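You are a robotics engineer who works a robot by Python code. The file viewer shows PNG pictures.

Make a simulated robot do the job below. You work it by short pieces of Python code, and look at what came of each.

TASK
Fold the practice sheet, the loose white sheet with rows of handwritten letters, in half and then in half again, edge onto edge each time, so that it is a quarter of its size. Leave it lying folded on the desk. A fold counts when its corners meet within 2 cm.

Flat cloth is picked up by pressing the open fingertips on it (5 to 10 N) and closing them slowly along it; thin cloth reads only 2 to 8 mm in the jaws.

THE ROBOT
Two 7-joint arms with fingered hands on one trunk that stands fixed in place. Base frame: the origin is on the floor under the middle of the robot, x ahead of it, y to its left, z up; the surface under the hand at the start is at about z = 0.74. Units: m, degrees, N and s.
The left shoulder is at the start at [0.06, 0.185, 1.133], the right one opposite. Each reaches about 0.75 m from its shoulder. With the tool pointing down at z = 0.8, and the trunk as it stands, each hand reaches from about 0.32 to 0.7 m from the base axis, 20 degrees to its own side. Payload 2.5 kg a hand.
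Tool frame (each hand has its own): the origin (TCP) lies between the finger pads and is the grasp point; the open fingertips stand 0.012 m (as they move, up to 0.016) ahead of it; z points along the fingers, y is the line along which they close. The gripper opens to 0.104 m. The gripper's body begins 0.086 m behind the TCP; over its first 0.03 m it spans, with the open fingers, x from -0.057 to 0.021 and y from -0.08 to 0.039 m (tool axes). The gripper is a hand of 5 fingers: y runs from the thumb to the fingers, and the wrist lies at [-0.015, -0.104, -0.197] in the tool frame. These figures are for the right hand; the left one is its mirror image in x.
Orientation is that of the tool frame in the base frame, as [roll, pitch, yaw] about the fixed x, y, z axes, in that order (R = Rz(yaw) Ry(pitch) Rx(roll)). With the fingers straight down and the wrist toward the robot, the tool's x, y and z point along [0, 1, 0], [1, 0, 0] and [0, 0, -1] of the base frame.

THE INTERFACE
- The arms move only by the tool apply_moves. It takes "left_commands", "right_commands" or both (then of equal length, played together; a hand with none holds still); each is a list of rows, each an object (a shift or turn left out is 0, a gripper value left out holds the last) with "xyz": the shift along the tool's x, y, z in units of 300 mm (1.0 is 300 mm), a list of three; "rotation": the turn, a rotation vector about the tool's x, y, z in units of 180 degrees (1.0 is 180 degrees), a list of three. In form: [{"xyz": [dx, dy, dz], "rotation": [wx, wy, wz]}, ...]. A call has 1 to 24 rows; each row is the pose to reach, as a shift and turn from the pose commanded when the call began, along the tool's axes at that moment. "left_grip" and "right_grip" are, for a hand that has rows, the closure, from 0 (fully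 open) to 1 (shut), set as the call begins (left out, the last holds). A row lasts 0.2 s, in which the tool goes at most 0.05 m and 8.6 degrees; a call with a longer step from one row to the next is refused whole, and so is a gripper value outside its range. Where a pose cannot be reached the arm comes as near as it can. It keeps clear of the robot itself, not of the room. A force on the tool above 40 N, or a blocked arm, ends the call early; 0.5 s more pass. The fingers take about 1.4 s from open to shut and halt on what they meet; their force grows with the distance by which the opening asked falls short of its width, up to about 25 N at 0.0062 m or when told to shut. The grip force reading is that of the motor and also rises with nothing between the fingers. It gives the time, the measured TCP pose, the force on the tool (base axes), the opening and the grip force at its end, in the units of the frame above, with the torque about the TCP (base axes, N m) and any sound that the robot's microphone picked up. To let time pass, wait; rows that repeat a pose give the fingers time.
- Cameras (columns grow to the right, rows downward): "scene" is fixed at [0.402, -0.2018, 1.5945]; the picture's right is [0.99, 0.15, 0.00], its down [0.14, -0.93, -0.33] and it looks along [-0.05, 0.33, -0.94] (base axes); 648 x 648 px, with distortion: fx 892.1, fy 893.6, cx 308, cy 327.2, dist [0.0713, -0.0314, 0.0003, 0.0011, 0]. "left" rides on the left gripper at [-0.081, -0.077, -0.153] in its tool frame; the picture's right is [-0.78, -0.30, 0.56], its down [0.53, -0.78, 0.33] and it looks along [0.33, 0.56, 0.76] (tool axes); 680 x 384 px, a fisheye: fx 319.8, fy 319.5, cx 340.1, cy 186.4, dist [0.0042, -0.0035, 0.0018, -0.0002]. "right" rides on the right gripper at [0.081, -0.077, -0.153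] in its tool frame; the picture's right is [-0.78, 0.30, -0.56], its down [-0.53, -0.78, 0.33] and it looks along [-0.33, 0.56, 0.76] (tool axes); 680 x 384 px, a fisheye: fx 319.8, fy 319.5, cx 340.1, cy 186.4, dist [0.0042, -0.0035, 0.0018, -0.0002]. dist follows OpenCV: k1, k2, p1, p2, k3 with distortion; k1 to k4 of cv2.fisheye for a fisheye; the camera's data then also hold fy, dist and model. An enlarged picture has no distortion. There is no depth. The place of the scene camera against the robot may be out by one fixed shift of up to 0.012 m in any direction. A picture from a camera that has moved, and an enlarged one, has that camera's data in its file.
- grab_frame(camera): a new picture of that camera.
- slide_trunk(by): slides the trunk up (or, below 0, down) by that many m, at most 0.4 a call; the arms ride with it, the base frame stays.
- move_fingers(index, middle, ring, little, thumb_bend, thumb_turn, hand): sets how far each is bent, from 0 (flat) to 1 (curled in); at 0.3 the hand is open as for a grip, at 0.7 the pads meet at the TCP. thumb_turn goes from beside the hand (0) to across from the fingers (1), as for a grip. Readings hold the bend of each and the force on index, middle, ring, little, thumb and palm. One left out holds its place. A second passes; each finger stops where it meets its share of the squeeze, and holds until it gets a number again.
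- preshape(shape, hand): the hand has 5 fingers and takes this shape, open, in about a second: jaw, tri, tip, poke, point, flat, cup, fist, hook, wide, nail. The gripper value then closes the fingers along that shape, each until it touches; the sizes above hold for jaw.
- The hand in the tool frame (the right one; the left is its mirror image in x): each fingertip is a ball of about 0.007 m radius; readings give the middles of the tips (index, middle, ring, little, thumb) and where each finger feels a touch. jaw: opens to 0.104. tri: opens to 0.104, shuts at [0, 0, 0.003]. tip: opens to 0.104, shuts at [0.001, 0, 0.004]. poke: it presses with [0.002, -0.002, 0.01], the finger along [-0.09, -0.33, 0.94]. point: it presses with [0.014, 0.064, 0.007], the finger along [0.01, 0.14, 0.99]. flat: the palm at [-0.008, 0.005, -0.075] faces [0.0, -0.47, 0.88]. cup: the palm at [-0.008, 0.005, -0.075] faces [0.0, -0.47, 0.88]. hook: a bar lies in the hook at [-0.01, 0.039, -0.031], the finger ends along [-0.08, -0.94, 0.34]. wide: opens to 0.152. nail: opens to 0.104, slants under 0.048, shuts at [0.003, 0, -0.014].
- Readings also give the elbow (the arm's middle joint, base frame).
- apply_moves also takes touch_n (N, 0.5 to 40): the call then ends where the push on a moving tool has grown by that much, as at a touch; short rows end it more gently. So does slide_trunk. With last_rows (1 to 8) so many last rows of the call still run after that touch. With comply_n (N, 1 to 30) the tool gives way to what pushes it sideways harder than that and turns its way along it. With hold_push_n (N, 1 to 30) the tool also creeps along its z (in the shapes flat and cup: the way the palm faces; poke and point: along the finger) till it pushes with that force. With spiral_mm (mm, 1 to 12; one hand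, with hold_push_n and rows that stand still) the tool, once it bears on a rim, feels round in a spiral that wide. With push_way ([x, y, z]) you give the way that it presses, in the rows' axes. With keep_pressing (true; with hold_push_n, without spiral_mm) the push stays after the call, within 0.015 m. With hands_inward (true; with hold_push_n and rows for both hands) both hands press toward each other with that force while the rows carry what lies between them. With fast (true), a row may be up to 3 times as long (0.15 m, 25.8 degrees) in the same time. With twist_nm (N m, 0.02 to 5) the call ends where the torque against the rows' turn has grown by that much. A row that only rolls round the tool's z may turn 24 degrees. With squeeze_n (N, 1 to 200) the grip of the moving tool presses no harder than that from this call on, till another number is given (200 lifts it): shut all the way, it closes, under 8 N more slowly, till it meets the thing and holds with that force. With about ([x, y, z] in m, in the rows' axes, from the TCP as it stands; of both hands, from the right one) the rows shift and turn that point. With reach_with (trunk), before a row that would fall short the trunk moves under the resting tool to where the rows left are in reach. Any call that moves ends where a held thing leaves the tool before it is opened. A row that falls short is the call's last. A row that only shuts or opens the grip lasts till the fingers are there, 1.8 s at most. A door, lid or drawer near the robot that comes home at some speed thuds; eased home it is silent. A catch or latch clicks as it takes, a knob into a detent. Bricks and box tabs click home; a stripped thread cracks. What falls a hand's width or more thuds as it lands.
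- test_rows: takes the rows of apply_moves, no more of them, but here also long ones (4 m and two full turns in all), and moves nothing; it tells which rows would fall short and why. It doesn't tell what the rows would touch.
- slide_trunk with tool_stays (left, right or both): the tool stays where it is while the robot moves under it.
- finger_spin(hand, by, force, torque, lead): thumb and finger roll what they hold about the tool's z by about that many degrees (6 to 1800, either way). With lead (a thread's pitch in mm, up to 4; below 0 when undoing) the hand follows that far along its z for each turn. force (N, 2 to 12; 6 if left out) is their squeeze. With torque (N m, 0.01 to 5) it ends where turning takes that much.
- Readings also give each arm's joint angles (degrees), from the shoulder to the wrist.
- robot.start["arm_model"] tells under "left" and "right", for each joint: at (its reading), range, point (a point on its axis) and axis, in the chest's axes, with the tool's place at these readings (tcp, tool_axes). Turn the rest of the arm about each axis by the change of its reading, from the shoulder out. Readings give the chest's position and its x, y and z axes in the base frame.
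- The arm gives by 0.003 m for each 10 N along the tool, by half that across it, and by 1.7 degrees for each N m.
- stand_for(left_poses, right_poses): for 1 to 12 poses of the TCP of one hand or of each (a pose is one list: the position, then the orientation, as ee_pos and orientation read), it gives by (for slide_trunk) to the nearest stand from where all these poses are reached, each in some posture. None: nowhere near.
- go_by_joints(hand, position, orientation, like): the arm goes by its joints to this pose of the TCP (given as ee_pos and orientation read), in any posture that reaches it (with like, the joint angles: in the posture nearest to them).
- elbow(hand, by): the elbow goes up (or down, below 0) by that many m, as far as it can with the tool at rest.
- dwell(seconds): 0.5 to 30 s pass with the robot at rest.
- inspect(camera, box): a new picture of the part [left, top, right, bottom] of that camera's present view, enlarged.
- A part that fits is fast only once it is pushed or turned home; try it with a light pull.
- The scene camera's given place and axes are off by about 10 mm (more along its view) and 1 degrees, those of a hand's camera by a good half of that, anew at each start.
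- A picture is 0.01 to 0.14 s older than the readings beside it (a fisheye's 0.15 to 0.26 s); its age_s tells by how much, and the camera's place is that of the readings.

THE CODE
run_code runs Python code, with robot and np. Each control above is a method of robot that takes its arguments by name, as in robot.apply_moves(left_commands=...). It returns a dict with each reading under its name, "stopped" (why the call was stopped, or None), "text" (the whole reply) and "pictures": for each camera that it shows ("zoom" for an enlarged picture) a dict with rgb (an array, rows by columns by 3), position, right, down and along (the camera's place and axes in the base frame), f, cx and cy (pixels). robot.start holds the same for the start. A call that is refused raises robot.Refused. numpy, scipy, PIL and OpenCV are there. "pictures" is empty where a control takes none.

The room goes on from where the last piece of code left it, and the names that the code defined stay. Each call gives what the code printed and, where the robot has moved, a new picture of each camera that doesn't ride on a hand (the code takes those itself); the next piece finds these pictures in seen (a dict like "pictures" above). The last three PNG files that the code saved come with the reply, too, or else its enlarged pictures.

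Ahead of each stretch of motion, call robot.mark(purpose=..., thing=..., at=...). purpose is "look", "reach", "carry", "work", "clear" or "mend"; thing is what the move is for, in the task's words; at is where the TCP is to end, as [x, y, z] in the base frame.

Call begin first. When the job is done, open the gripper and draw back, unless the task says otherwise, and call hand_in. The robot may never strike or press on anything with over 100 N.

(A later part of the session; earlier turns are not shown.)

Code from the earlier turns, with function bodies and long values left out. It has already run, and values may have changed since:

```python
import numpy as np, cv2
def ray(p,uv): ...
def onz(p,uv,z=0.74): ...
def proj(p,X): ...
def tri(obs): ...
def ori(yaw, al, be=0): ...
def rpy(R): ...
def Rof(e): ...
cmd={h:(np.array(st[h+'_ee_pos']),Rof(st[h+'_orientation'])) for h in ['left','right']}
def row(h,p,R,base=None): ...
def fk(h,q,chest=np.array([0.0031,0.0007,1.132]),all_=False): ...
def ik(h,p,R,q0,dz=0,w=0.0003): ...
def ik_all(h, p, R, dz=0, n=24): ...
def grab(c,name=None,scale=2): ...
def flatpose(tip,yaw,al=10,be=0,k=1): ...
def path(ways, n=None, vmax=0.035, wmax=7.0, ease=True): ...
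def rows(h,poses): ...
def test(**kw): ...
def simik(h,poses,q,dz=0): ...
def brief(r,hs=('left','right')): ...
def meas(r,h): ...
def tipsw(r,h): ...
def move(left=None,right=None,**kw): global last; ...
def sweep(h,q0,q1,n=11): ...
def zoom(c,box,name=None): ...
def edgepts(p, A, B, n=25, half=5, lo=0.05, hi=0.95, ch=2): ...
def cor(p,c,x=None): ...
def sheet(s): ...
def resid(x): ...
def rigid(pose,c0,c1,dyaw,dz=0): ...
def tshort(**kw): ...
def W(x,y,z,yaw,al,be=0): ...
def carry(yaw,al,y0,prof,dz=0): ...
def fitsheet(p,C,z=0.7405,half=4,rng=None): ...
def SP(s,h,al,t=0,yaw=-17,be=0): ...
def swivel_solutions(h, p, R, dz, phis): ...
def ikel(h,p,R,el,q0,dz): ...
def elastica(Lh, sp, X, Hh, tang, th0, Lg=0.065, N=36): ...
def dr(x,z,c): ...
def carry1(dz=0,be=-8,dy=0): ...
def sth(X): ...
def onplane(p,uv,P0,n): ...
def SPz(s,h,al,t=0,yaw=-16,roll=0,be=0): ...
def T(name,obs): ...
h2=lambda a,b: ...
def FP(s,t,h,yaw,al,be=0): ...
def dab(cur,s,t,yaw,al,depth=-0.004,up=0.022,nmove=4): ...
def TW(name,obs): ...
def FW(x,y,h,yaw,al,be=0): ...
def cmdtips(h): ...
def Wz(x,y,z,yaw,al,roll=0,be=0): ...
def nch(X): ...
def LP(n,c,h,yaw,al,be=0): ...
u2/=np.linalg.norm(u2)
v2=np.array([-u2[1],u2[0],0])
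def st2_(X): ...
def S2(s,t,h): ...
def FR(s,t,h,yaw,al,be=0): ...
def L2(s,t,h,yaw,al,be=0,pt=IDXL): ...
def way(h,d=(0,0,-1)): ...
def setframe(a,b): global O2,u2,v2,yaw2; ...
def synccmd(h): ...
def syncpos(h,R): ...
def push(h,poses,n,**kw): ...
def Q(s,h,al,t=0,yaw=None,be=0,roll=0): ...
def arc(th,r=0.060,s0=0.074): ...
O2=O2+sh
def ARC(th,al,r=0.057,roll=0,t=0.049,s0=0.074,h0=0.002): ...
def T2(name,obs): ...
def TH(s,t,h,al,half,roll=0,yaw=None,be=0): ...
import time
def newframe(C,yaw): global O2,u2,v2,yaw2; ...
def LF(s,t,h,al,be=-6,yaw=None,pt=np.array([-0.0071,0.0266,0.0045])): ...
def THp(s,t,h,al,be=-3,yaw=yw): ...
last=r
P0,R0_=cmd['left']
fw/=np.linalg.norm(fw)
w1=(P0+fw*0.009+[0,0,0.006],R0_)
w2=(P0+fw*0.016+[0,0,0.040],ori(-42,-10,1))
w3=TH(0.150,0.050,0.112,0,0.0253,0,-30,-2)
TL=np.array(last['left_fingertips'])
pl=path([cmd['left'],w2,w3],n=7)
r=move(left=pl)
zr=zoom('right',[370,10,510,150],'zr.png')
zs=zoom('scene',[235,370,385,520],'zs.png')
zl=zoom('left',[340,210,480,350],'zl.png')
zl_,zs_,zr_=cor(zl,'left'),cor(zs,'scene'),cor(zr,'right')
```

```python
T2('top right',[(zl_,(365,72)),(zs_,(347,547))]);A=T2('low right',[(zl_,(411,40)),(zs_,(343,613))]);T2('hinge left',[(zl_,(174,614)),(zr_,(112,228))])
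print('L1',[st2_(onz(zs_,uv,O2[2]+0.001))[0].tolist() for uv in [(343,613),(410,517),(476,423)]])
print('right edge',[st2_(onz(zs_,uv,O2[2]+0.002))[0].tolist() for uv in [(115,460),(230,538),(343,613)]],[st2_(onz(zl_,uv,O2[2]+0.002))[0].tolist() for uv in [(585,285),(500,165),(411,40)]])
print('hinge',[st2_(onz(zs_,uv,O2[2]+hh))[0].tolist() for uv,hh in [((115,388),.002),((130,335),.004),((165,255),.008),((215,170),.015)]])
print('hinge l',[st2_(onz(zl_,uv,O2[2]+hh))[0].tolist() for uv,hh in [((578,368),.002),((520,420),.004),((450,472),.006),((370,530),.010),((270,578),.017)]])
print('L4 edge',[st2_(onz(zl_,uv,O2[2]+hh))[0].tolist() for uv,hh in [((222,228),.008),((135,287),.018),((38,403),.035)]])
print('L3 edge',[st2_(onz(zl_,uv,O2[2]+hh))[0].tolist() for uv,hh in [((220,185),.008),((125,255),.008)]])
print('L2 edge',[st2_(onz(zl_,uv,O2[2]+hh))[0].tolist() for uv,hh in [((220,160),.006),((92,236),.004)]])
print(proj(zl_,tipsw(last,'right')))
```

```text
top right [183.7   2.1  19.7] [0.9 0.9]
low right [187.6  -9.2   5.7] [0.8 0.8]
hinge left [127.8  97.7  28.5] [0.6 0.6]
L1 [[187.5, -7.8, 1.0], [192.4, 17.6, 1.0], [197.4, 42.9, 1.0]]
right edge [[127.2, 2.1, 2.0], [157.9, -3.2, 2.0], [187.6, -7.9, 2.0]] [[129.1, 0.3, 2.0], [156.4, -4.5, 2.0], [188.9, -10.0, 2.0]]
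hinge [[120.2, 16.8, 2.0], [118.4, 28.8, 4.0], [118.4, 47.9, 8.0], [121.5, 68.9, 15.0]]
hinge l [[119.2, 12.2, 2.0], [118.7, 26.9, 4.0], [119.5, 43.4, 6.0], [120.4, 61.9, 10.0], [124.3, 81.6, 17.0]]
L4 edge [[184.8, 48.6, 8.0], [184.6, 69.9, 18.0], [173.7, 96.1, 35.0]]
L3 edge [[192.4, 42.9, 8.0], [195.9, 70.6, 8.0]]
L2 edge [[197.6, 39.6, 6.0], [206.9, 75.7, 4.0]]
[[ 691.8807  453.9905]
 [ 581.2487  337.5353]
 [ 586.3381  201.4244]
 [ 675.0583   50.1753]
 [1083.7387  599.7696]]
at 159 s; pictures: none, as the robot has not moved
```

```python
hw=0.0522;yw=-25
def TW_(s,t,h,al=6,be=0,yaw=None): 
    R=ori(yw if yaw is None else yaw,al,be);return S2(s,t,h)-R@np.array([0,-hw,0.0022]),R
w1=TW_(0.120,0.032,0.085,4,-1);w2=TW_(0.1215,0.0305,0.045);w3=TW_(0.1222,0.030,0.021)
pl=path([cmd['left'],w1,w2,w3],n=8)
print(tshort(left=pl+[TW_(0.125,0.03,0.007),TW_(0.139,0.105,0.007)]))
TG2=np.array([[-0.006,0.051,0.003],[0.011,0.051,0.004],[0.028,0.052,0],[0.043,0.05,-0.017],[0,-hw,0.0022]])
for P,R in pl: print(st2_(P+TG2@R.T)[[0,2,4]].tolist())
robot.mark(purpose='reach',thing='practice sheet',at=list(map(float,w3[0])))
r=move(left=pl,left_grip=0.15)
print(st2_(tipsw(r,'left')),r['left_fingertips'][4]);print(st2_(tipsw(r,'right')))
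time.sleep(0.4)
l6=grab('left','ll.png')
zr=zoom('right',[370,20,510,160],'zr.png'); zs=zoom('scene',[235,370,385,520],'zs.png')
```

```text
every row is in reach
[[221.4, 18.1, 107.1], [230.0, 51.1, 109.1], [122.2, 47.3, 105.6]]
[[220.6, 11.8, 100.0], [228.0, 45.0, 102.3], [120.6, 37.5, 95.9]]
[[220.6, 8.9, 90.8], [227.0, 42.4, 93.3], [120.0, 31.8, 84.1]]
[[221.1, 8.5, 78.7], [227.2, 42.0, 81.4], [120.5, 30.6, 70.1]]
[[221.5, 7.9, 64.8], [227.7, 41.3, 67.8], [121.1, 30.5, 55.2]]
[[221.9, 7.3, 51.8], [228.2, 40.7, 54.9], [121.6, 30.5, 41.8]]
[[222.2, 7.0, 40.4], [228.6, 40.4, 43.5], [121.9, 30.2, 30.4]]
[[222.5, 6.9, 31.0], [228.8, 40.3, 34.1], [122.2, 30.0, 21.0]]
t 160.6 stopped None
left [0.3613, -0.0513, 0.7671] [173.9, -0.2, 64.8] F [-0.3, 0.8, -0.8] T [0.0, -0.01, -0.02] w 0.0896 g 0.1 ff [0.0, 0.0, 0.1, 0.1, 0.0, 0.0] q [50.9, 20.4, -103.7, 104.7, 1.9, -66.1, 84.1]
right [0.2396, -0.1166, 0.6983] [163.5, 0.5, 138.8] F [0.2, 0.3, 7.3] T [0.44, -0.51, -0.01] w 0.0 g 0.0 ff [0.0, 0.1, 0.1, 0.0, 0.0, 0.0] q [-33.6, 35.2, -18.7, 105.1, -101.2, 19.5, 107.4]
["left joints allow a turn about the tool's z of: [70.0, -80.0]", 'chest position: [0.0021, -0.0015, 1.1933]']
[[220.4   4.9  28.9]
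 [223.4  22.9  29.5]
 [226.1  38.1  32.8]
 [227.1  53.9  49.2]
 [119.5  29.3  18.8]] [0.0, -0.0531, 0.0035]
[[ 97.2   7.    9. ]
 [122.6   7.1   7.2]
 [138.7 -11.8  11.3]
 [146.8 -43.7  16.7]
 [ 52.5 -20.3  19.7]]
at 161 s; pictures: scene, ll.png, zr.png, zs.png
```

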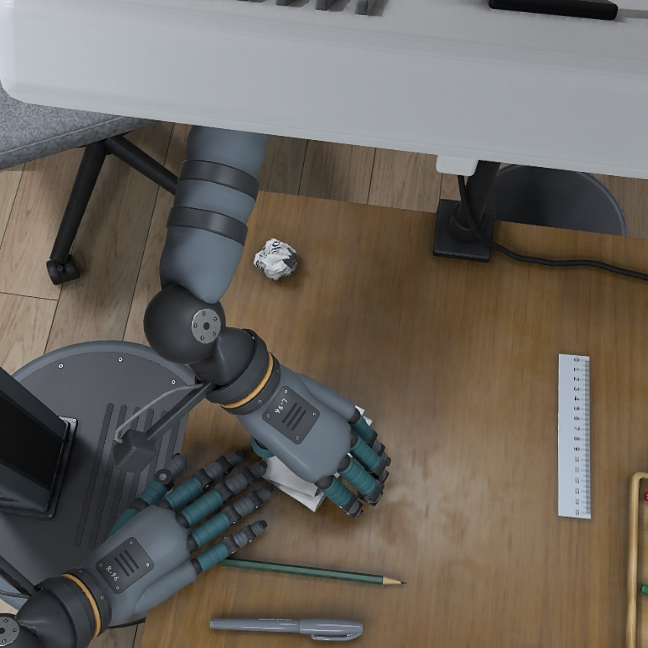

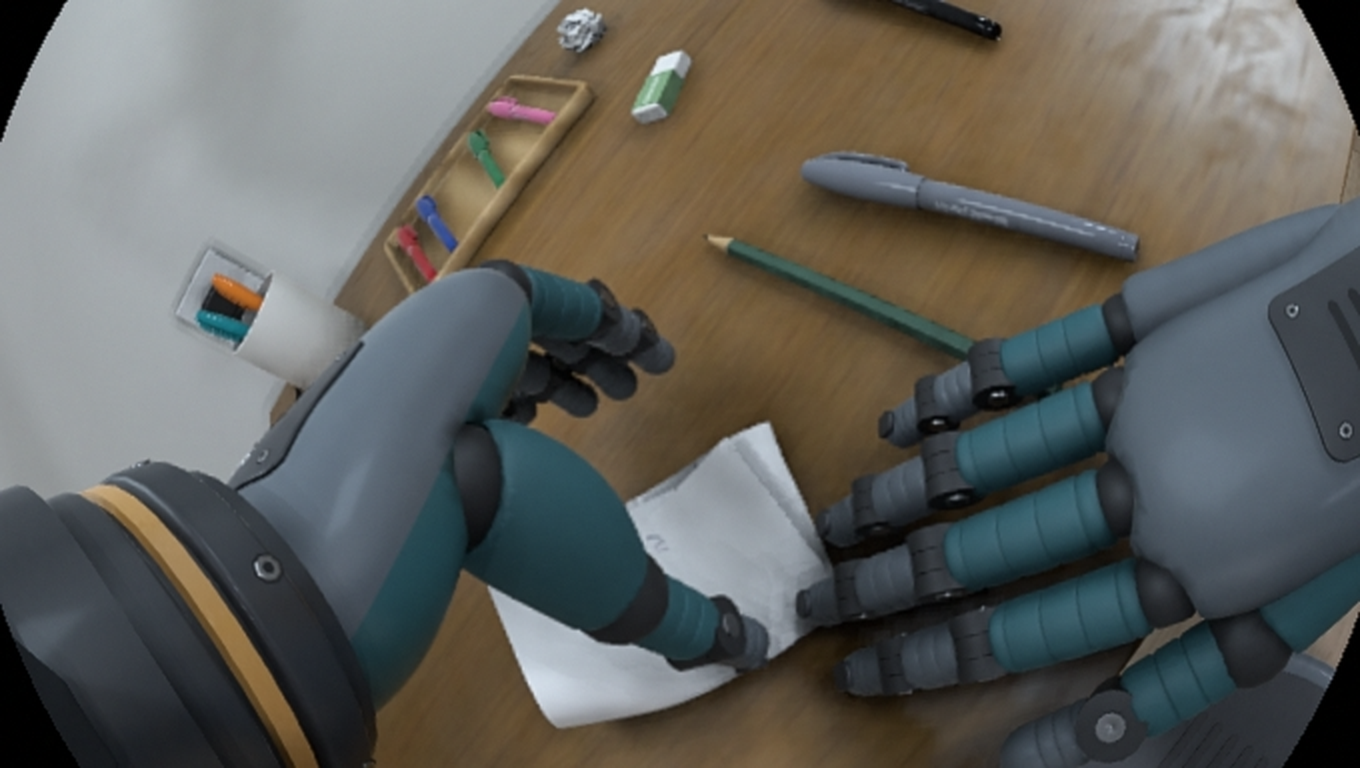

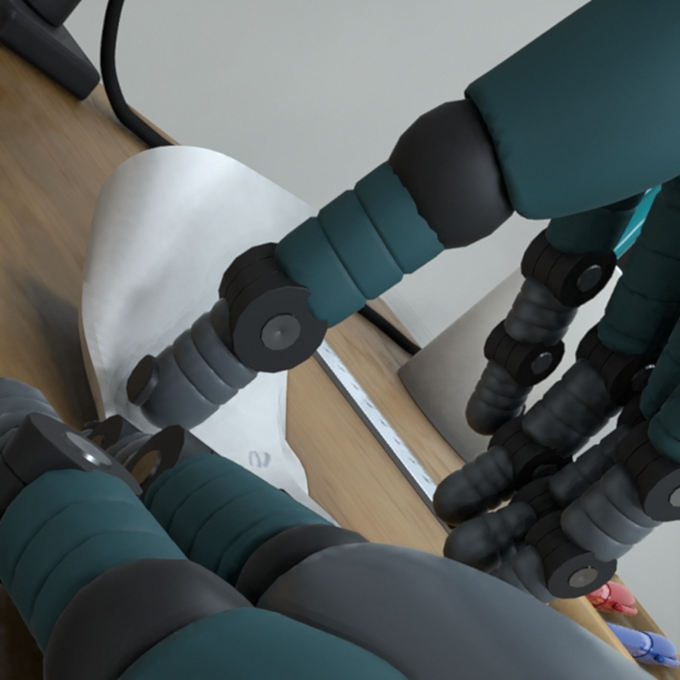

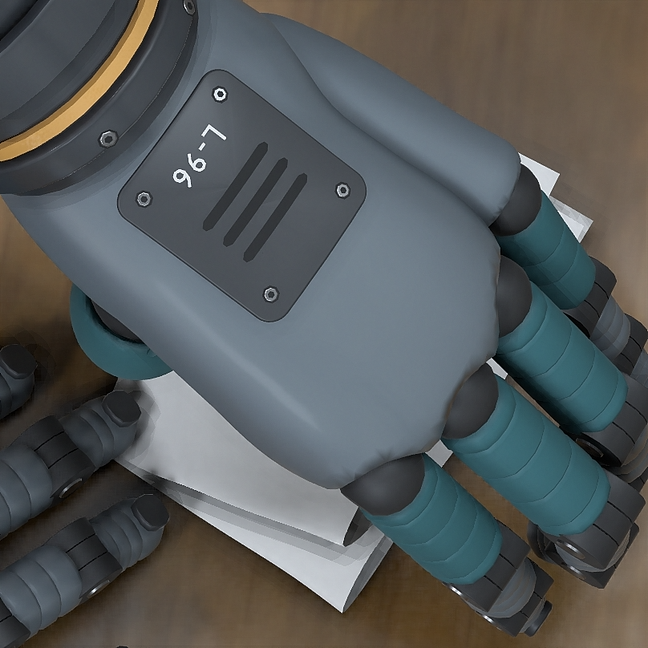

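```python
pl=[TW_(0.1245,0.0288,0.0175),TW_(0.126,0.0284,0.0135),TW_(0.1272,0.0282,0.0100),TW_(0.1280,0.0280,0.0075)]
robot.mark(purpose='work',thing='practice sheet',at=list(map(float,pl[-1][0])))
r=move(left=pl+[pl[-1]]);cmd['left']=pl[-1]
print(st2_(tipsw(r,'left')),r['left_fingertips'][4]);print(st2_(tipsw(r,'right')))
time.sleep(0.4)
zl=zoom('left',[260,190,450,380],'zl.png')
zr=zoom('right',[370,20,510,160],'zr.png'); zs=zoom('scene',[235,370,385,520],'zs.png')
```

```text
t 162.0 stopped None
left [0.3671, -0.0559, 0.7556] [174.3, 0.0, 64.7] F [-1.2, 0.4, 5.2] T [0.16, 0.28, 0.0] w 0.0867 g 0.1 ff [0.1, 0.0, 0.0, 0.0, 0.1, 0.0] q [50.7, 18.7, -104.4, 100.6, 2.1, -63.5, 84.7]
right [0.2397, -0.1165, 0.6979] [163.6, 0.4, 138.8] F [1.0, 1.9, 7.3] T [0.43, -0.42, -0.03] w 0.0 g 0.0 ff [0.0, 0.0, 0.1, 0.0, 0.1, 0.1] q [-33.4, 35.1, -18.7, 104.9, -101.5, 19.6, 107.7]
["left joints allow a turn about the tool's z of: [150.0, -80.0]", 'chest position: [0.0017, -0.0012, 1.1938]']
[[227.2   1.9  17.1]
 [230.2  19.9  17.6]
 [233.   35.2  20.9]
 [234.1  51.   37.2]
 [125.   27.1   8.9]] [0.0005, -0.0543, 0.0021]
[[ 97.4   7.1   8.5]
 [122.6   7.2   9. ]
 [138.9 -11.6  10.7]
 [147.  -43.5  16.1]
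 [ 52.7 -20.1  19.3]]
at 162 s; pictures: scene, zl.png, zr.png, zs.png
```

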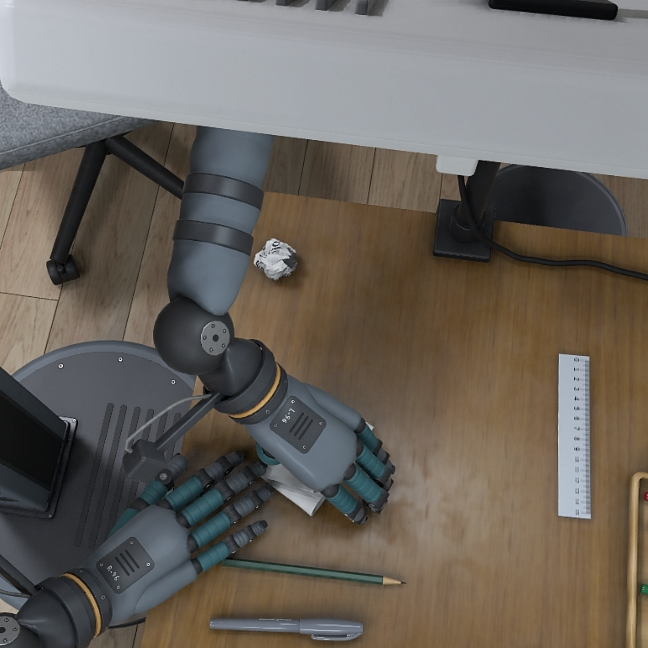

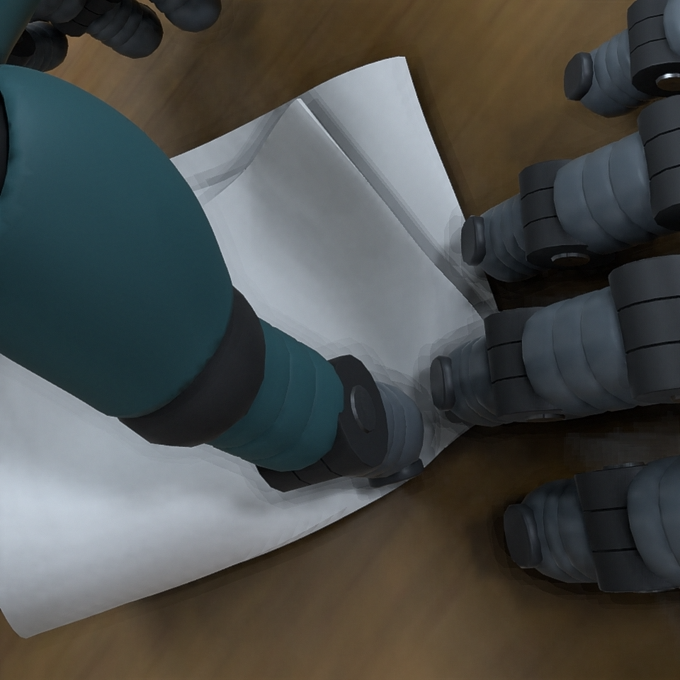

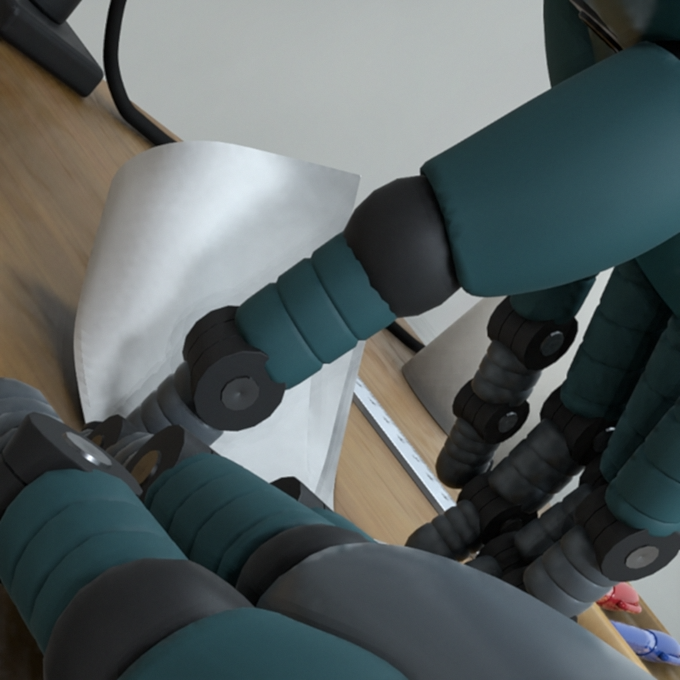

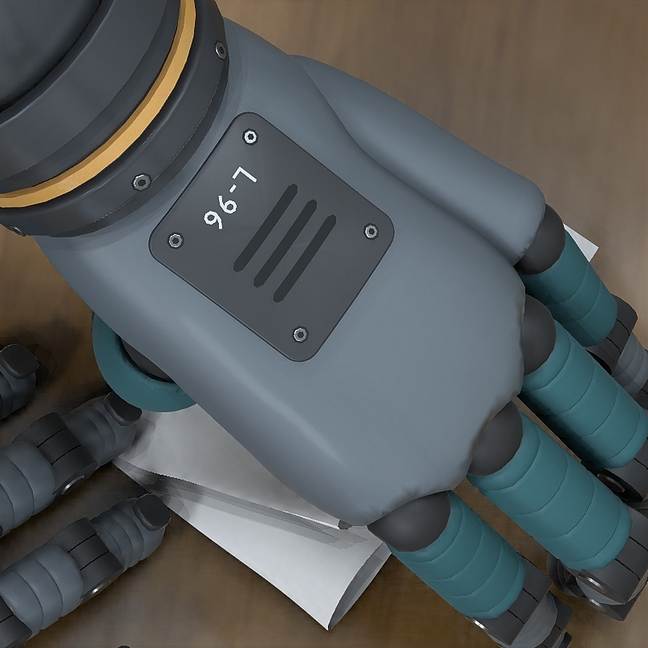

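```python
zl_,zs_,zr_=cor(zl,'left'),cor(zs,'scene'),cor(zr,'right')
Bt=T2('top right',[(zl_,(300,98)),(zs_,(340,530))]);A=T2('low right',[(zl_,(404,57)),(zs_,(330,630))]);T2('hinge left',[(zl_,(24,637)),(zr_,(122,168))])
E=[onz(zs_,uv,O2[2]+0.002)[0] for uv in [(115,460),(225,547),(330,630)]];print(st2_(np.array(E)))
El=[onz(zl_,uv,O2[2]+0.002)[0] for uv in [(498,312),(450,185),(404,57)]];print(st2_(np.array(El)))
d=E[2]-E[0];print(np.degrees(np.arctan2(d[1],d[0])));d=El[2]-El[0];print(np.degrees(np.arctan2(d[1],d[0])))
print(st2_(onz(zs_,(599,249),O2[2]+0.002)),st2_(onz(zs_,(391,553),O2[2]+0.001)))
old=(O2.copy(),u2.copy(),v2.copy(),yaw2)
newframe((E[2]+El[2])/2,-29.5)
print('S4',O2);print(st2_(tipsw(last,'right')));print(st2_(Bt),st2_(tipsw(last,'left')))
PI=np.array([-0.0068,0.0266,0.0043]);TG=np.array([PI,[0.011,0.027,0.004],[0.0276,0.0276,-0.0005],[0.0423,0.0303,-0.012],[0,-0.0265,0.0034]])
for yw in (-65,-74,-85):
    e=LF(0.174,0.004,0.007,-3,4,yaw=yw,pt=PI);eh=(e[0]+[0,0,0.07],e[1])
    print(yw,tshort(left=[(cmd['left'][0]+[0,0,0.06],cmd['left'][1]),eh,e]),st2_(e[0]+TG@e[1].T).tolist())
    rr=robot.test_rows(left_commands=rows('left',[(cmd['left'][0]+[0,0,0.06],cmd['left'][1]),eh,e]));print({k:v for k,v in rr.items() if 'elbow' in k or 'joint' in k})
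```

```text
top right [181.3   4.8  23.4] [0.4 0.4]
low right [186.7 -13.3   3.6] [0.6 0.6]
hinge left [125.9  96.   30.1] [0.6 0.6]
[[127.2   2.1   2. ]
 [157.8  -5.4   2. ]
 [186.5 -12.5   2. ]]
[[131.5  -1.5   2. ]
 [157.1  -6.8   2. ]
 [187.9 -13.6   2. ]]
-29.171137522774604
-27.47402030175009
[[207.1  90.7   2. ]] [[191.8   8.6   1. ]]
S4 [0.2113 0.001  0.7392]
[[ 88.   -2.3   8.5]
 [112.4   3.9   9. ]
 [132.9 -10.4  10.7]
 [148.5 -39.4  16.1]
 [ 51.4 -39.7  19.3]]
[[170.   15.9  23.4]] [[215.2  24.3  17.1]
 [213.7  42.5  17.6]
 [212.6  57.9  20.9]
 [209.8  73.6  37.2]
 [109.9  23.8   8.9]]
-65 every row is in reach [[174.0, 4.0, 7.0], [184.6, 18.2, 8.5], [194.8, 30.9, 14.1], [205.5, 40.3, 26.5], [134.7, 40.1, 11.1]]
{}
-74 every row is in reach [[174.0, 4.0, 7.0], [186.7, 16.4, 8.5], [198.7, 27.4, 14.1], [210.8, 34.9, 26.5], [140.8, 45.8, 11.1]]
{}
-85 every row is in reach [[174.0, 4.0, 7.0], [188.9, 13.7, 8.5], [202.7, 22.2, 14.1], [216.0, 27.4, 26.5], [149.4, 51.4, 11.1]]
{}
at 162 s; pictures: scene
```

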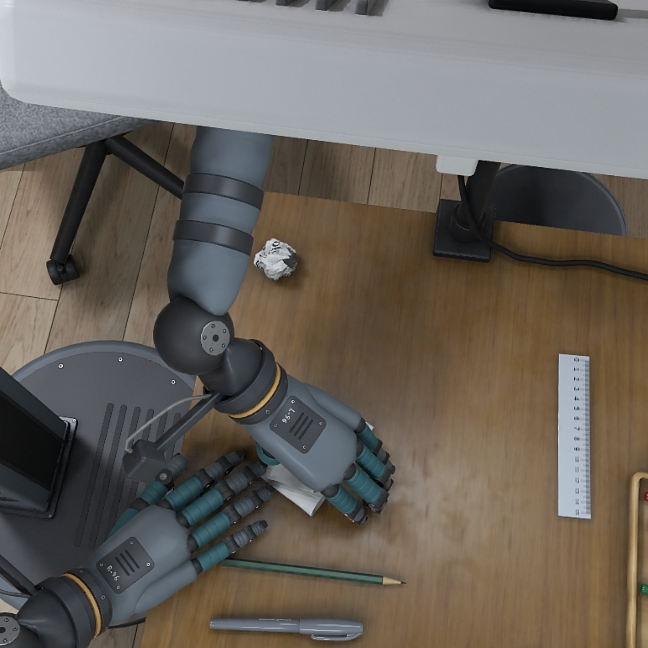

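```python
P0,R0_=cmd['left']
eh=LF(0.178,0.002,0.082,-4,4,yaw=-74,pt=PI)
w1=(P0+[0,0,0.035],R0_)
pl=path([cmd['left'],w1,((w1[0]+eh[0])/2+[0,0,0.02],ori(-45,2,2)),eh],n=12)
print(tshort(left=pl))
for P,R in pl: print(st2_(P+TG2@R.T)[[0,2,4]].tolist())
robot.mark(purpose='mend',thing='practice sheet',at=list(map(float,eh[0])))
r=move(left=pl)
if r['stopped']: syncpos('left',meas(r,'left')[1])
print(r['left_elbow']);print(st2_(tipsw(r,'left')));print(st2_(tipsw(r,'right')))
time.sleep(0.5)
l6=grab('left','ll.png')
zr=zoom('right',[370,10,510,150],'zr.png'); zs=zoom('scene',[235,380,385,530],'zs.png')
```

```text
every row is in reach
[[215.5, 27.6, 38.0], [213.4, 61.6, 41.1], [112.6, 25.2, 28.0]]
[[215.5, 27.3, 54.7], [213.6, 61.2, 57.8], [112.6, 25.5, 44.8]]
[[215.3, 24.6, 67.6], [215.0, 58.6, 70.9], [112.4, 27.7, 58.6]]
[[214.7, 19.5, 78.9], [217.4, 53.4, 82.5], [112.3, 31.6, 71.8]]
[[213.3, 13.1, 86.4], [219.9, 46.4, 90.4], [112.8, 36.7, 81.7]]
[[211.1, 6.8, 87.7], [221.7, 38.9, 92.0], [114.0, 42.2, 85.6]]
[[208.7, 1.4, 86.6], [222.6, 32.2, 91.1], [115.8, 46.9, 86.7]]
[[206.1, -3.0, 85.5], [222.9, 26.3, 90.3], [117.8, 50.8, 87.6]]
[[203.5, -6.7, 84.5], [222.7, 21.1, 89.5], [120.0, 54.1, 88.4]]
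[[200.9, -9.8, 83.5], [222.2, 16.4, 88.7], [122.1, 57.0, 89.1]]
[[198.4, -12.4, 82.6], [221.4, 12.3, 87.8], [124.3, 59.4, 89.6]]
[[196.0, -14.5, 81.7], [220.5, 8.7, 86.9], [126.4, 61.5, 90.0]]
t 164.9 stopped None
left [0.3658, -0.0583, 0.8269] [-175.8, -4.1, 15.6] F [-0.1, -0.3, 0.2] T [-0.03, -0.02, 0.01] w 0.0888 g 0.0 ff [0.1, 0.0, 0.0, 0.0, 0.0, 0.1] q [81.9, 18.9, -116.4, 102.6, 54.5, -34.3, 27.2]
right [0.2395, -0.1169, 0.6982] [163.3, 0.4, 138.8] F [-1.6, -1.0, 6.7] T [0.59, -0.57, -0.04] w 0.0 g 0.0 ff [0.0, 0.0, 0.0, 0.0, 0.0, 0.0] q [-33.5, 35.2, -18.9, 104.7, -100.2, 19.2, 106.5]
["left joints allow a turn about the tool's z of: [10.0, -140.0]", 'chest position: [0.0021, -0.0012, 1.1955]']
[0.3165, 0.2551, 1.1503]
[[195.2 -15.5  79.1]
 [207.9  -2.6  80.9]
 [219.1   7.7  85.3]
 [230.3  17.2 102.7]
 [126.1  61.6  88.8]]
[[ 87.9  -3.    9.2]
 [112.7   2.7   7.3]
 [132.8 -11.1  11.5]
 [148.4 -40.1  16.7]
 [ 51.3 -40.5  19.8]]
at 165 s; pictures: scene, ll.png, zr.png, zs.png
```

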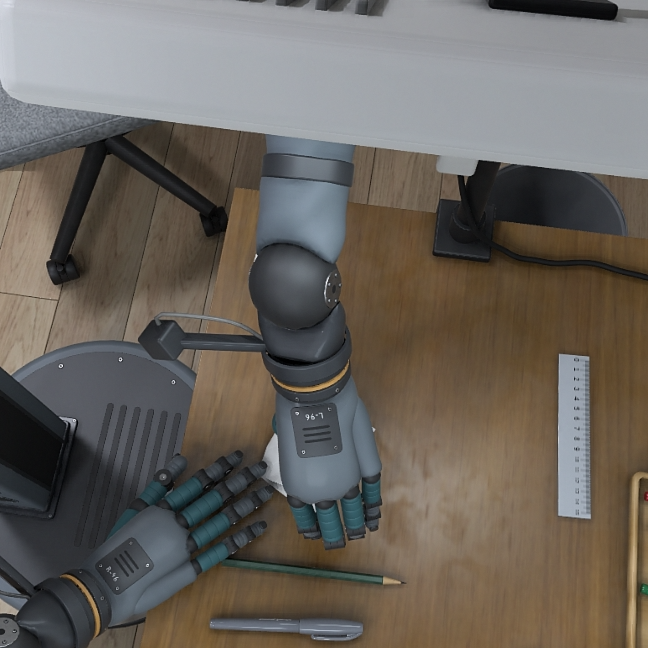

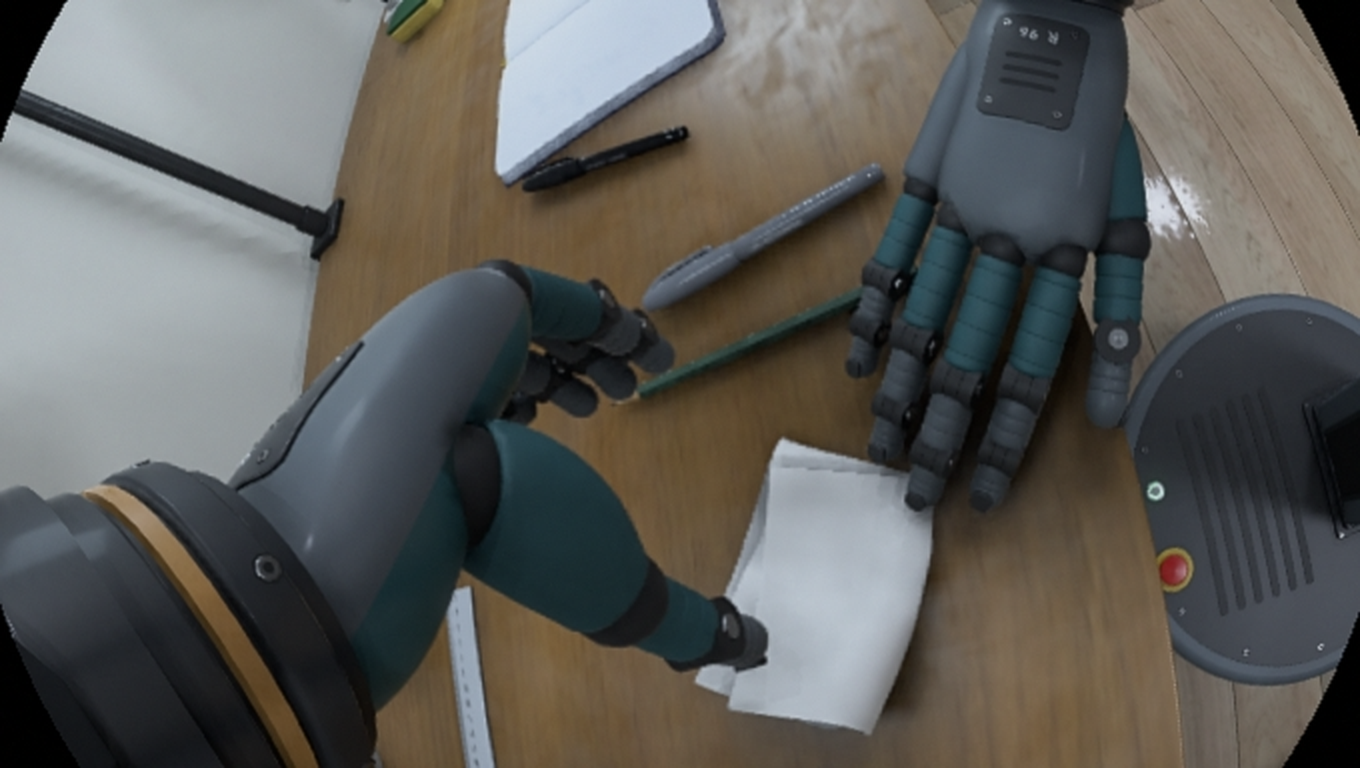

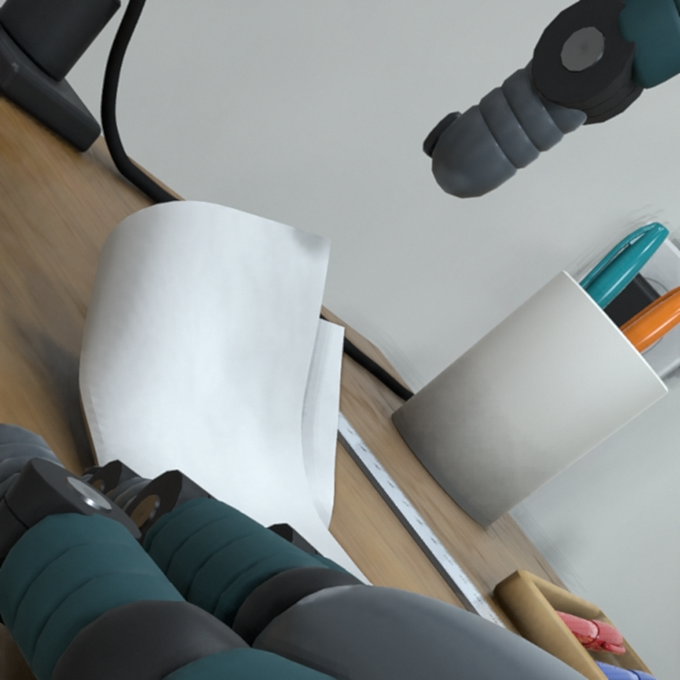

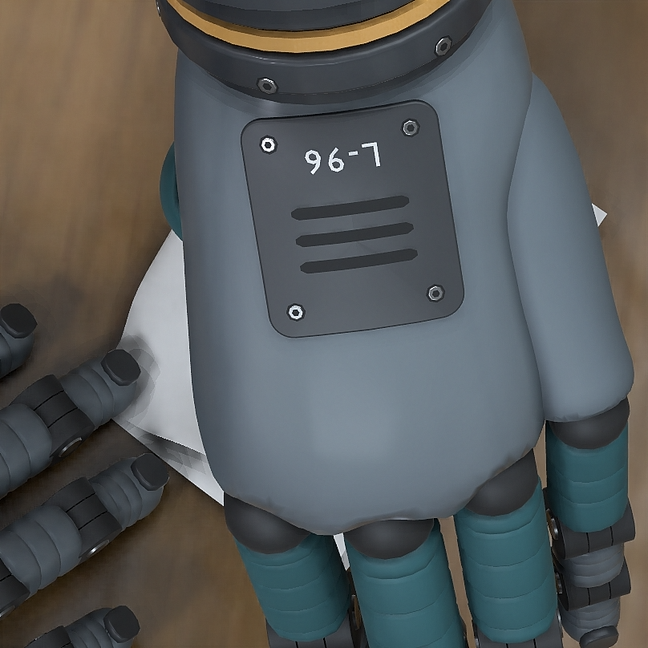

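```python
zl=zoom('left',[330,205,495,370],'zl.png');zl2=zoom('left',[365,205,465,305],'zl2.png');zl_=cor(zl,'left');zl2_=cor(zl2,'left');zr_=cor(zr,'right')
```

```text
at 165 s; pictures: zl.png, zl2.png
```

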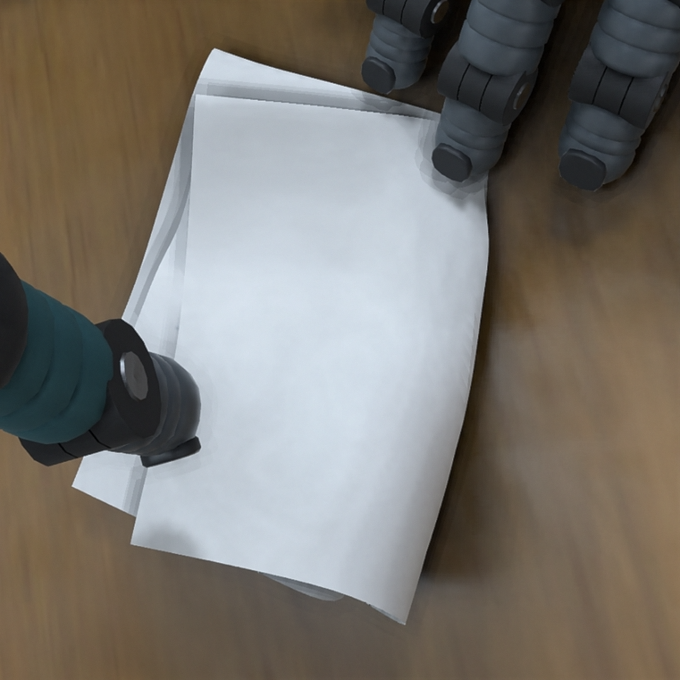

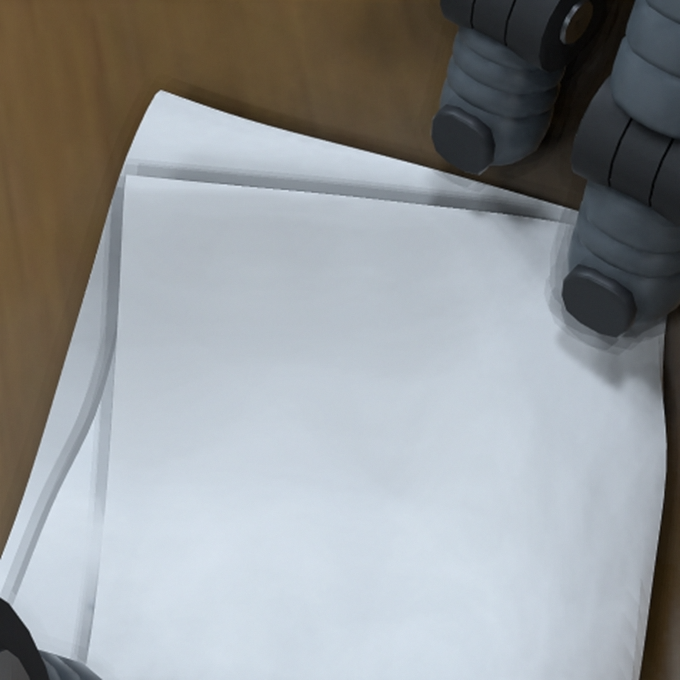

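```python
for hh in (0.002,0.005): print(st2_(onz(zl2_,(161,90),O2[2]+hh)),st2_(onz(zl2_,(400,159),O2[2]+hh)))
for hh in (0.015,0.022): print(st2_(onz(zl2_,(125,176),O2[2]+hh)))
T2('L4 left corner',[(zl_,(131,544)),(zr_,(331,239))]);T2('L3 left corner',[(zl_,(72,487)),(zr_,(344,327))])
zs_=cor(zs,'scene');print('L1 left',st2_(onz(zs_,(607,214),O2[2]+0.002)))
print('L4 edge',[st2_(onz(zl_,uv,O2[2]+hh))[0].tolist() for uv,hh in [((188,220),.013),((180,310),.010)]])
print('L2 edge',[st2_(onz(zl_,uv,O2[2]+hh))[0].tolist() for uv,hh in [((180,140),.008),((150,235),.006),((125,312),.004)]])
print(proj(zl2_,tipsw(last,'right')))
```

```text
[[180.6  -1.3   2. ]] [[143.9  -0.8   2. ]]
[[178.9  -1.2   5. ]] [[142.7  -0.8   5. ]]
[[175.3  11.7  15. ]]
[[171.5  11.5  22. ]]
L4 left corner [139.   95.7  58.4] [0.1 0.1]
L3 left corner [160.7  97.7  47.3] [0.1 0.1]
L1 left [[176.5 105.1   2. ]]
L4 edge [[169.0, 41.6, 13.0], [166.2, 63.1, 10.0]]
L2 edge [[179.9, 24.1, 8.0], [182.0, 49.9, 6.0], [184.1, 71.0, 4.0]]
[[ 856.822   261.7053]
 [ 621.9384  249.4255]
 [ 477.2933   92.4818]
 [ 404.3088 -159.0257]
 [1345.0603  -15.0038]]
at 165 s; pictures: none, as the robot has not moved
```

```python
w1=LF(0.1795,-0.002,0.060,-4,4,yaw=-74,pt=PI);w2=LF(0.179,-0.002,0.026,-4,4,yaw=-74,pt=PI);w3=LF(0.1760,0.0028,0.012,-3,4,yaw=-74,pt=PI);w4=LF(0.1758,0.003,0.0058,-1.2,4,yaw=-74,pt=PI)
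pl=path([cmd['left'],w1],n=3)+path([w1,w2,w3],n=4)+path([w3,w4],n=2)
print(tshort(left=pl))
robot.mark(purpose='mend',thing='practice sheet',at=list(map(float,w4[0])))
r=move(left=pl+[pl[-1]],left_grip=0.62)
if r['stopped']: syncpos('left',meas(r,'left')[1])
else: cmd['left']=w4
print(st2_(tipsw(r,'left')));print(st2_(tipsw(r,'right')))
time.sleep(0.4)
l6=grab('left','ll.png')
zl=zoom('left',[300,160,480,340],'zl.png');zr=zoom('right',[370,20,510,160],'zr.png')
```

```text
every row is in reach
t 167.3 stopped None
left [0.364, -0.0581, 0.7534] [-178.9, -3.8, 15.8] F [-1.9, -0.1, 7.0] T [-0.04, 0.02, 0.01] w 0.0383 g 0.1 ff [1.9, 0.1, 0.0, 0.0, 0.1, 0.1] q [69.0, 17.8, -117.5, 91.0, 42.8, -25.2, 27.7]
right [0.2399, -0.1166, 0.6985] [163.7, 0.4, 138.7] F [0.8, 0.5, 6.0] T [0.41, -0.44, -0.01] w 0.0 g 0.0 ff [0.0, 0.0, 0.1, 0.0, 0.0, 0.1] q [-33.3, 35.0, -18.8, 104.7, -101.3, 19.6, 107.5]
["left joints allow a turn about the tool's z of: [10.0, -110.0]", 'chest position: [0.0019, -0.0015, 1.1967]']
[[176.3   1.8  10.3]
 [188.8  13.5  10.4]
 [200.1  24.1  15.1]
 [212.   32.4  27.8]
 [143.1  42.9  11.4]]
[[ 88.4  -2.3   8.9]
 [112.6   3.7   8. ]
 [133.2 -10.4  11.2]
 [148.8 -39.4  16.6]
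 [ 51.7 -39.5  19.9]]
at 167 s; pictures: scene, ll.png, zl.png, zr.png
```

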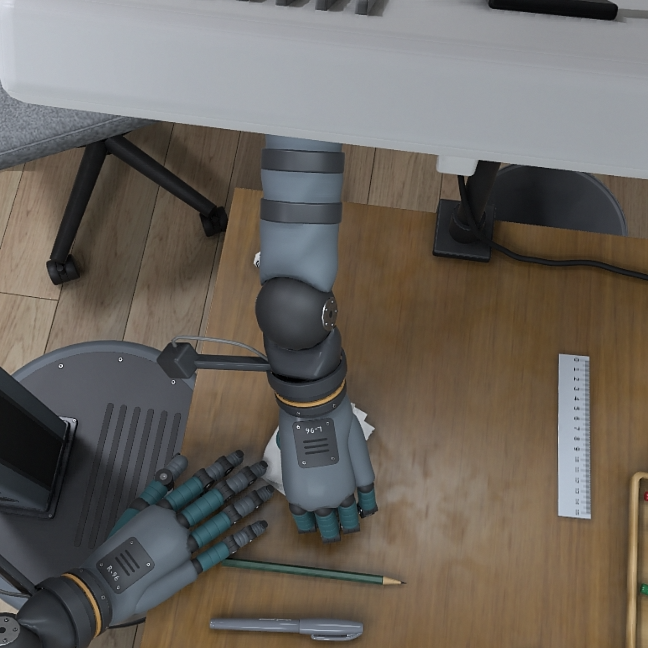

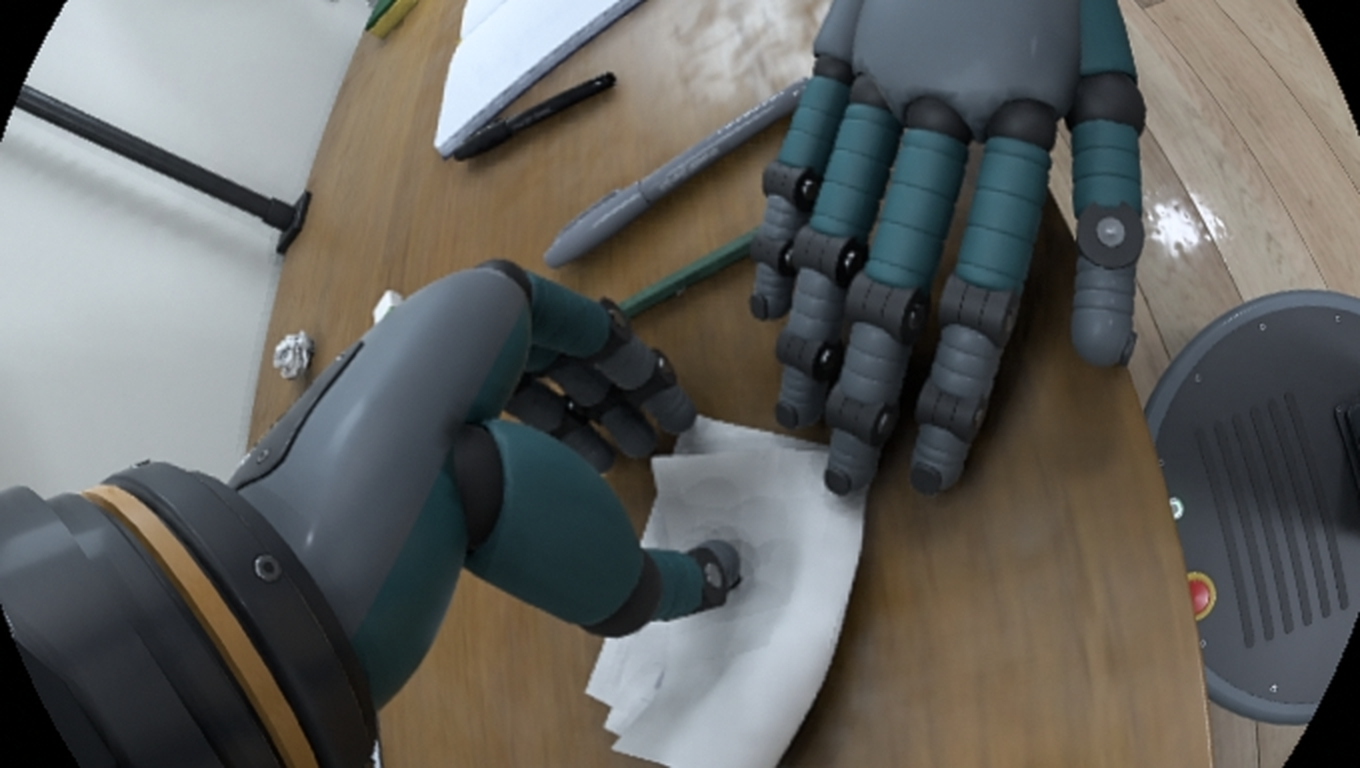

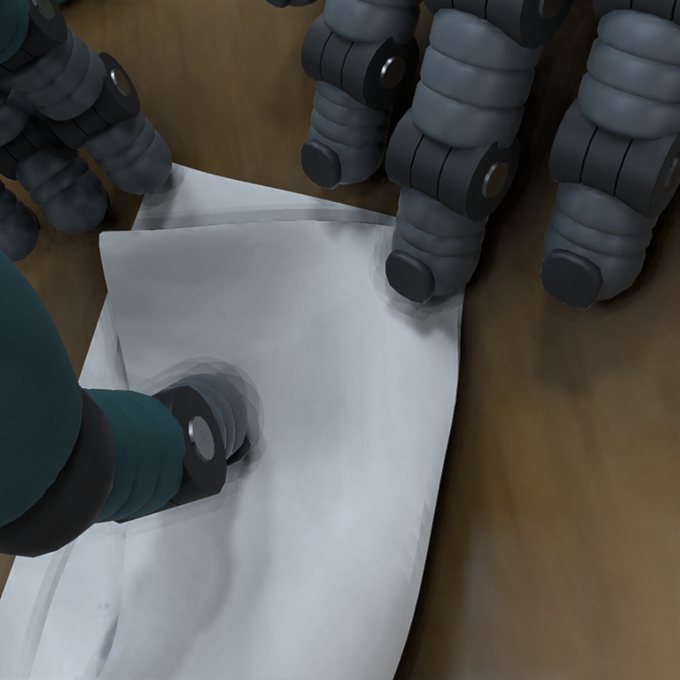

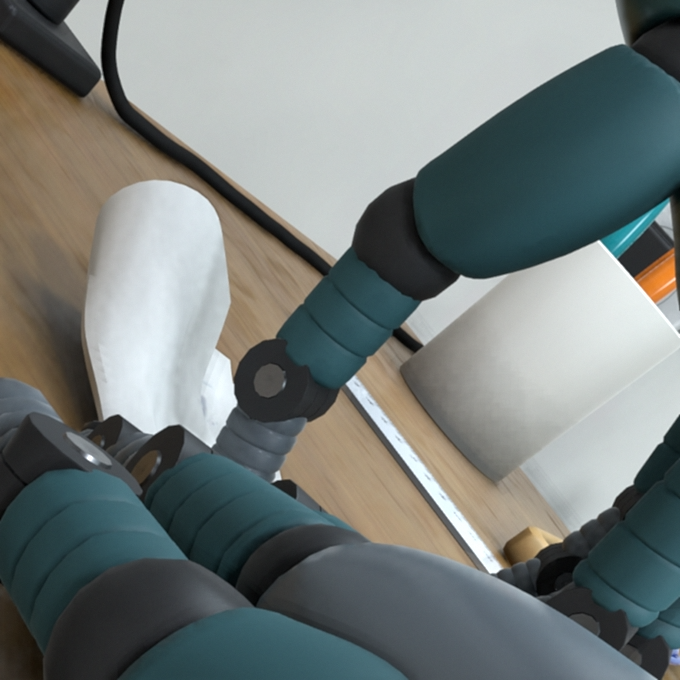

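```python
e=LF(0.1758,0.003,0.0038,-3.6,4,yaw=-74,pt=PI)
r=move(left=[e,e]);cmd['left']=e
print(st2_(tipsw(r,'left')))
r=robot.move_fingers(thumb_bend=0.65,hand='left');last=r;brief(r)
print(r['left_bend'],r['left_fingertips']);print(st2_(tipsw(r,'left')))
time.sleep(0.5)
l6=grab('left','ll.png')
zl=zoom('left',[300,160,480,340],'zl.png');zr=zoom('right',[370,20,510,160],'zr.png')
```

```text
t 168.4 stopped None
left [0.3643, -0.0585, 0.7535] [-177.1, -3.9, 15.7] F [-0.3, 1.8, 10.9] T [-0.26, 0.0, -0.03] w 0.0396 g 0.1 ff [5.0, 0.0, 0.1, 0.0, 0.0, 0.0] q [70.2, 16.2, -118.4, 90.5, 45.1, -26.7, 27.2]
right [0.2394, -0.1169, 0.6988] [163.6, 0.4, 138.7] F [0.1, -0.6, 7.2] T [0.48, -0.53, -0.03] w 0.0 g 0.0 ff [0.0, 0.0, 0.0, 0.1, 0.1, 0.0] q [-33.4, 35.1, -18.8, 104.7, -100.9, 19.5, 107.1]
["left joints allow a turn about the tool's z of: [10.0, -110.0]", 'chest position: [0.0008, -0.0013, 1.196]']
[[175.7   1.5   8.8]
 [189.2  13.4   9.7]
 [200.6  23.9  14.4]
 [212.8  31.9  27. ]
 [143.7  44.2  13.4]]
t 169.7 stopped None
left [0.3641, -0.0586, 0.7537] [-177.4, -3.9, 15.7] F [-0.5, 0.5, 10.2] T [-0.28, 0.02, -0.06] w 0.0256 g 2.0 ff [5.0, 0.0, 0.0, 0.0, 0.1, 0.0] q [70.3, 16.3, -118.4, 90.6, 45.1, -26.5, 27.2]
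right [0.2398, -0.1167, 0.6986] [163.7, 0.4, 138.7] F [1.2, 0.5, 6.3] T [0.39, -0.44, -0.05] w 0.0 g 0.1 ff [0.0, 0.1, 0.1, 0.1, 0.0, 0.0] q [-33.3, 35.0, -18.7, 104.7, -101.4, 19.7, 107.6]
['chest position: [0.001, -0.0012, 1.196]']
[0.56, 0.55, 0.55, 0.55, 0.66, 1.0] [[-0.0067, 0.0252, 0.0038], [0.0112, 0.0264, 0.004], [0.027, 0.0269, 0.0004], [0.0421, 0.0293, -0.0114], [0.0, -0.0155, 0.0047]]
[[175.6   1.3   9.1]
 [189.1  13.2  10.1]
 [200.5  23.7  14.7]
 [212.6  31.8  27.4]
 [151.4  34.7  10.5]]
at 170 s; pictures: scene, ll.png, zl.png, zr.png
```

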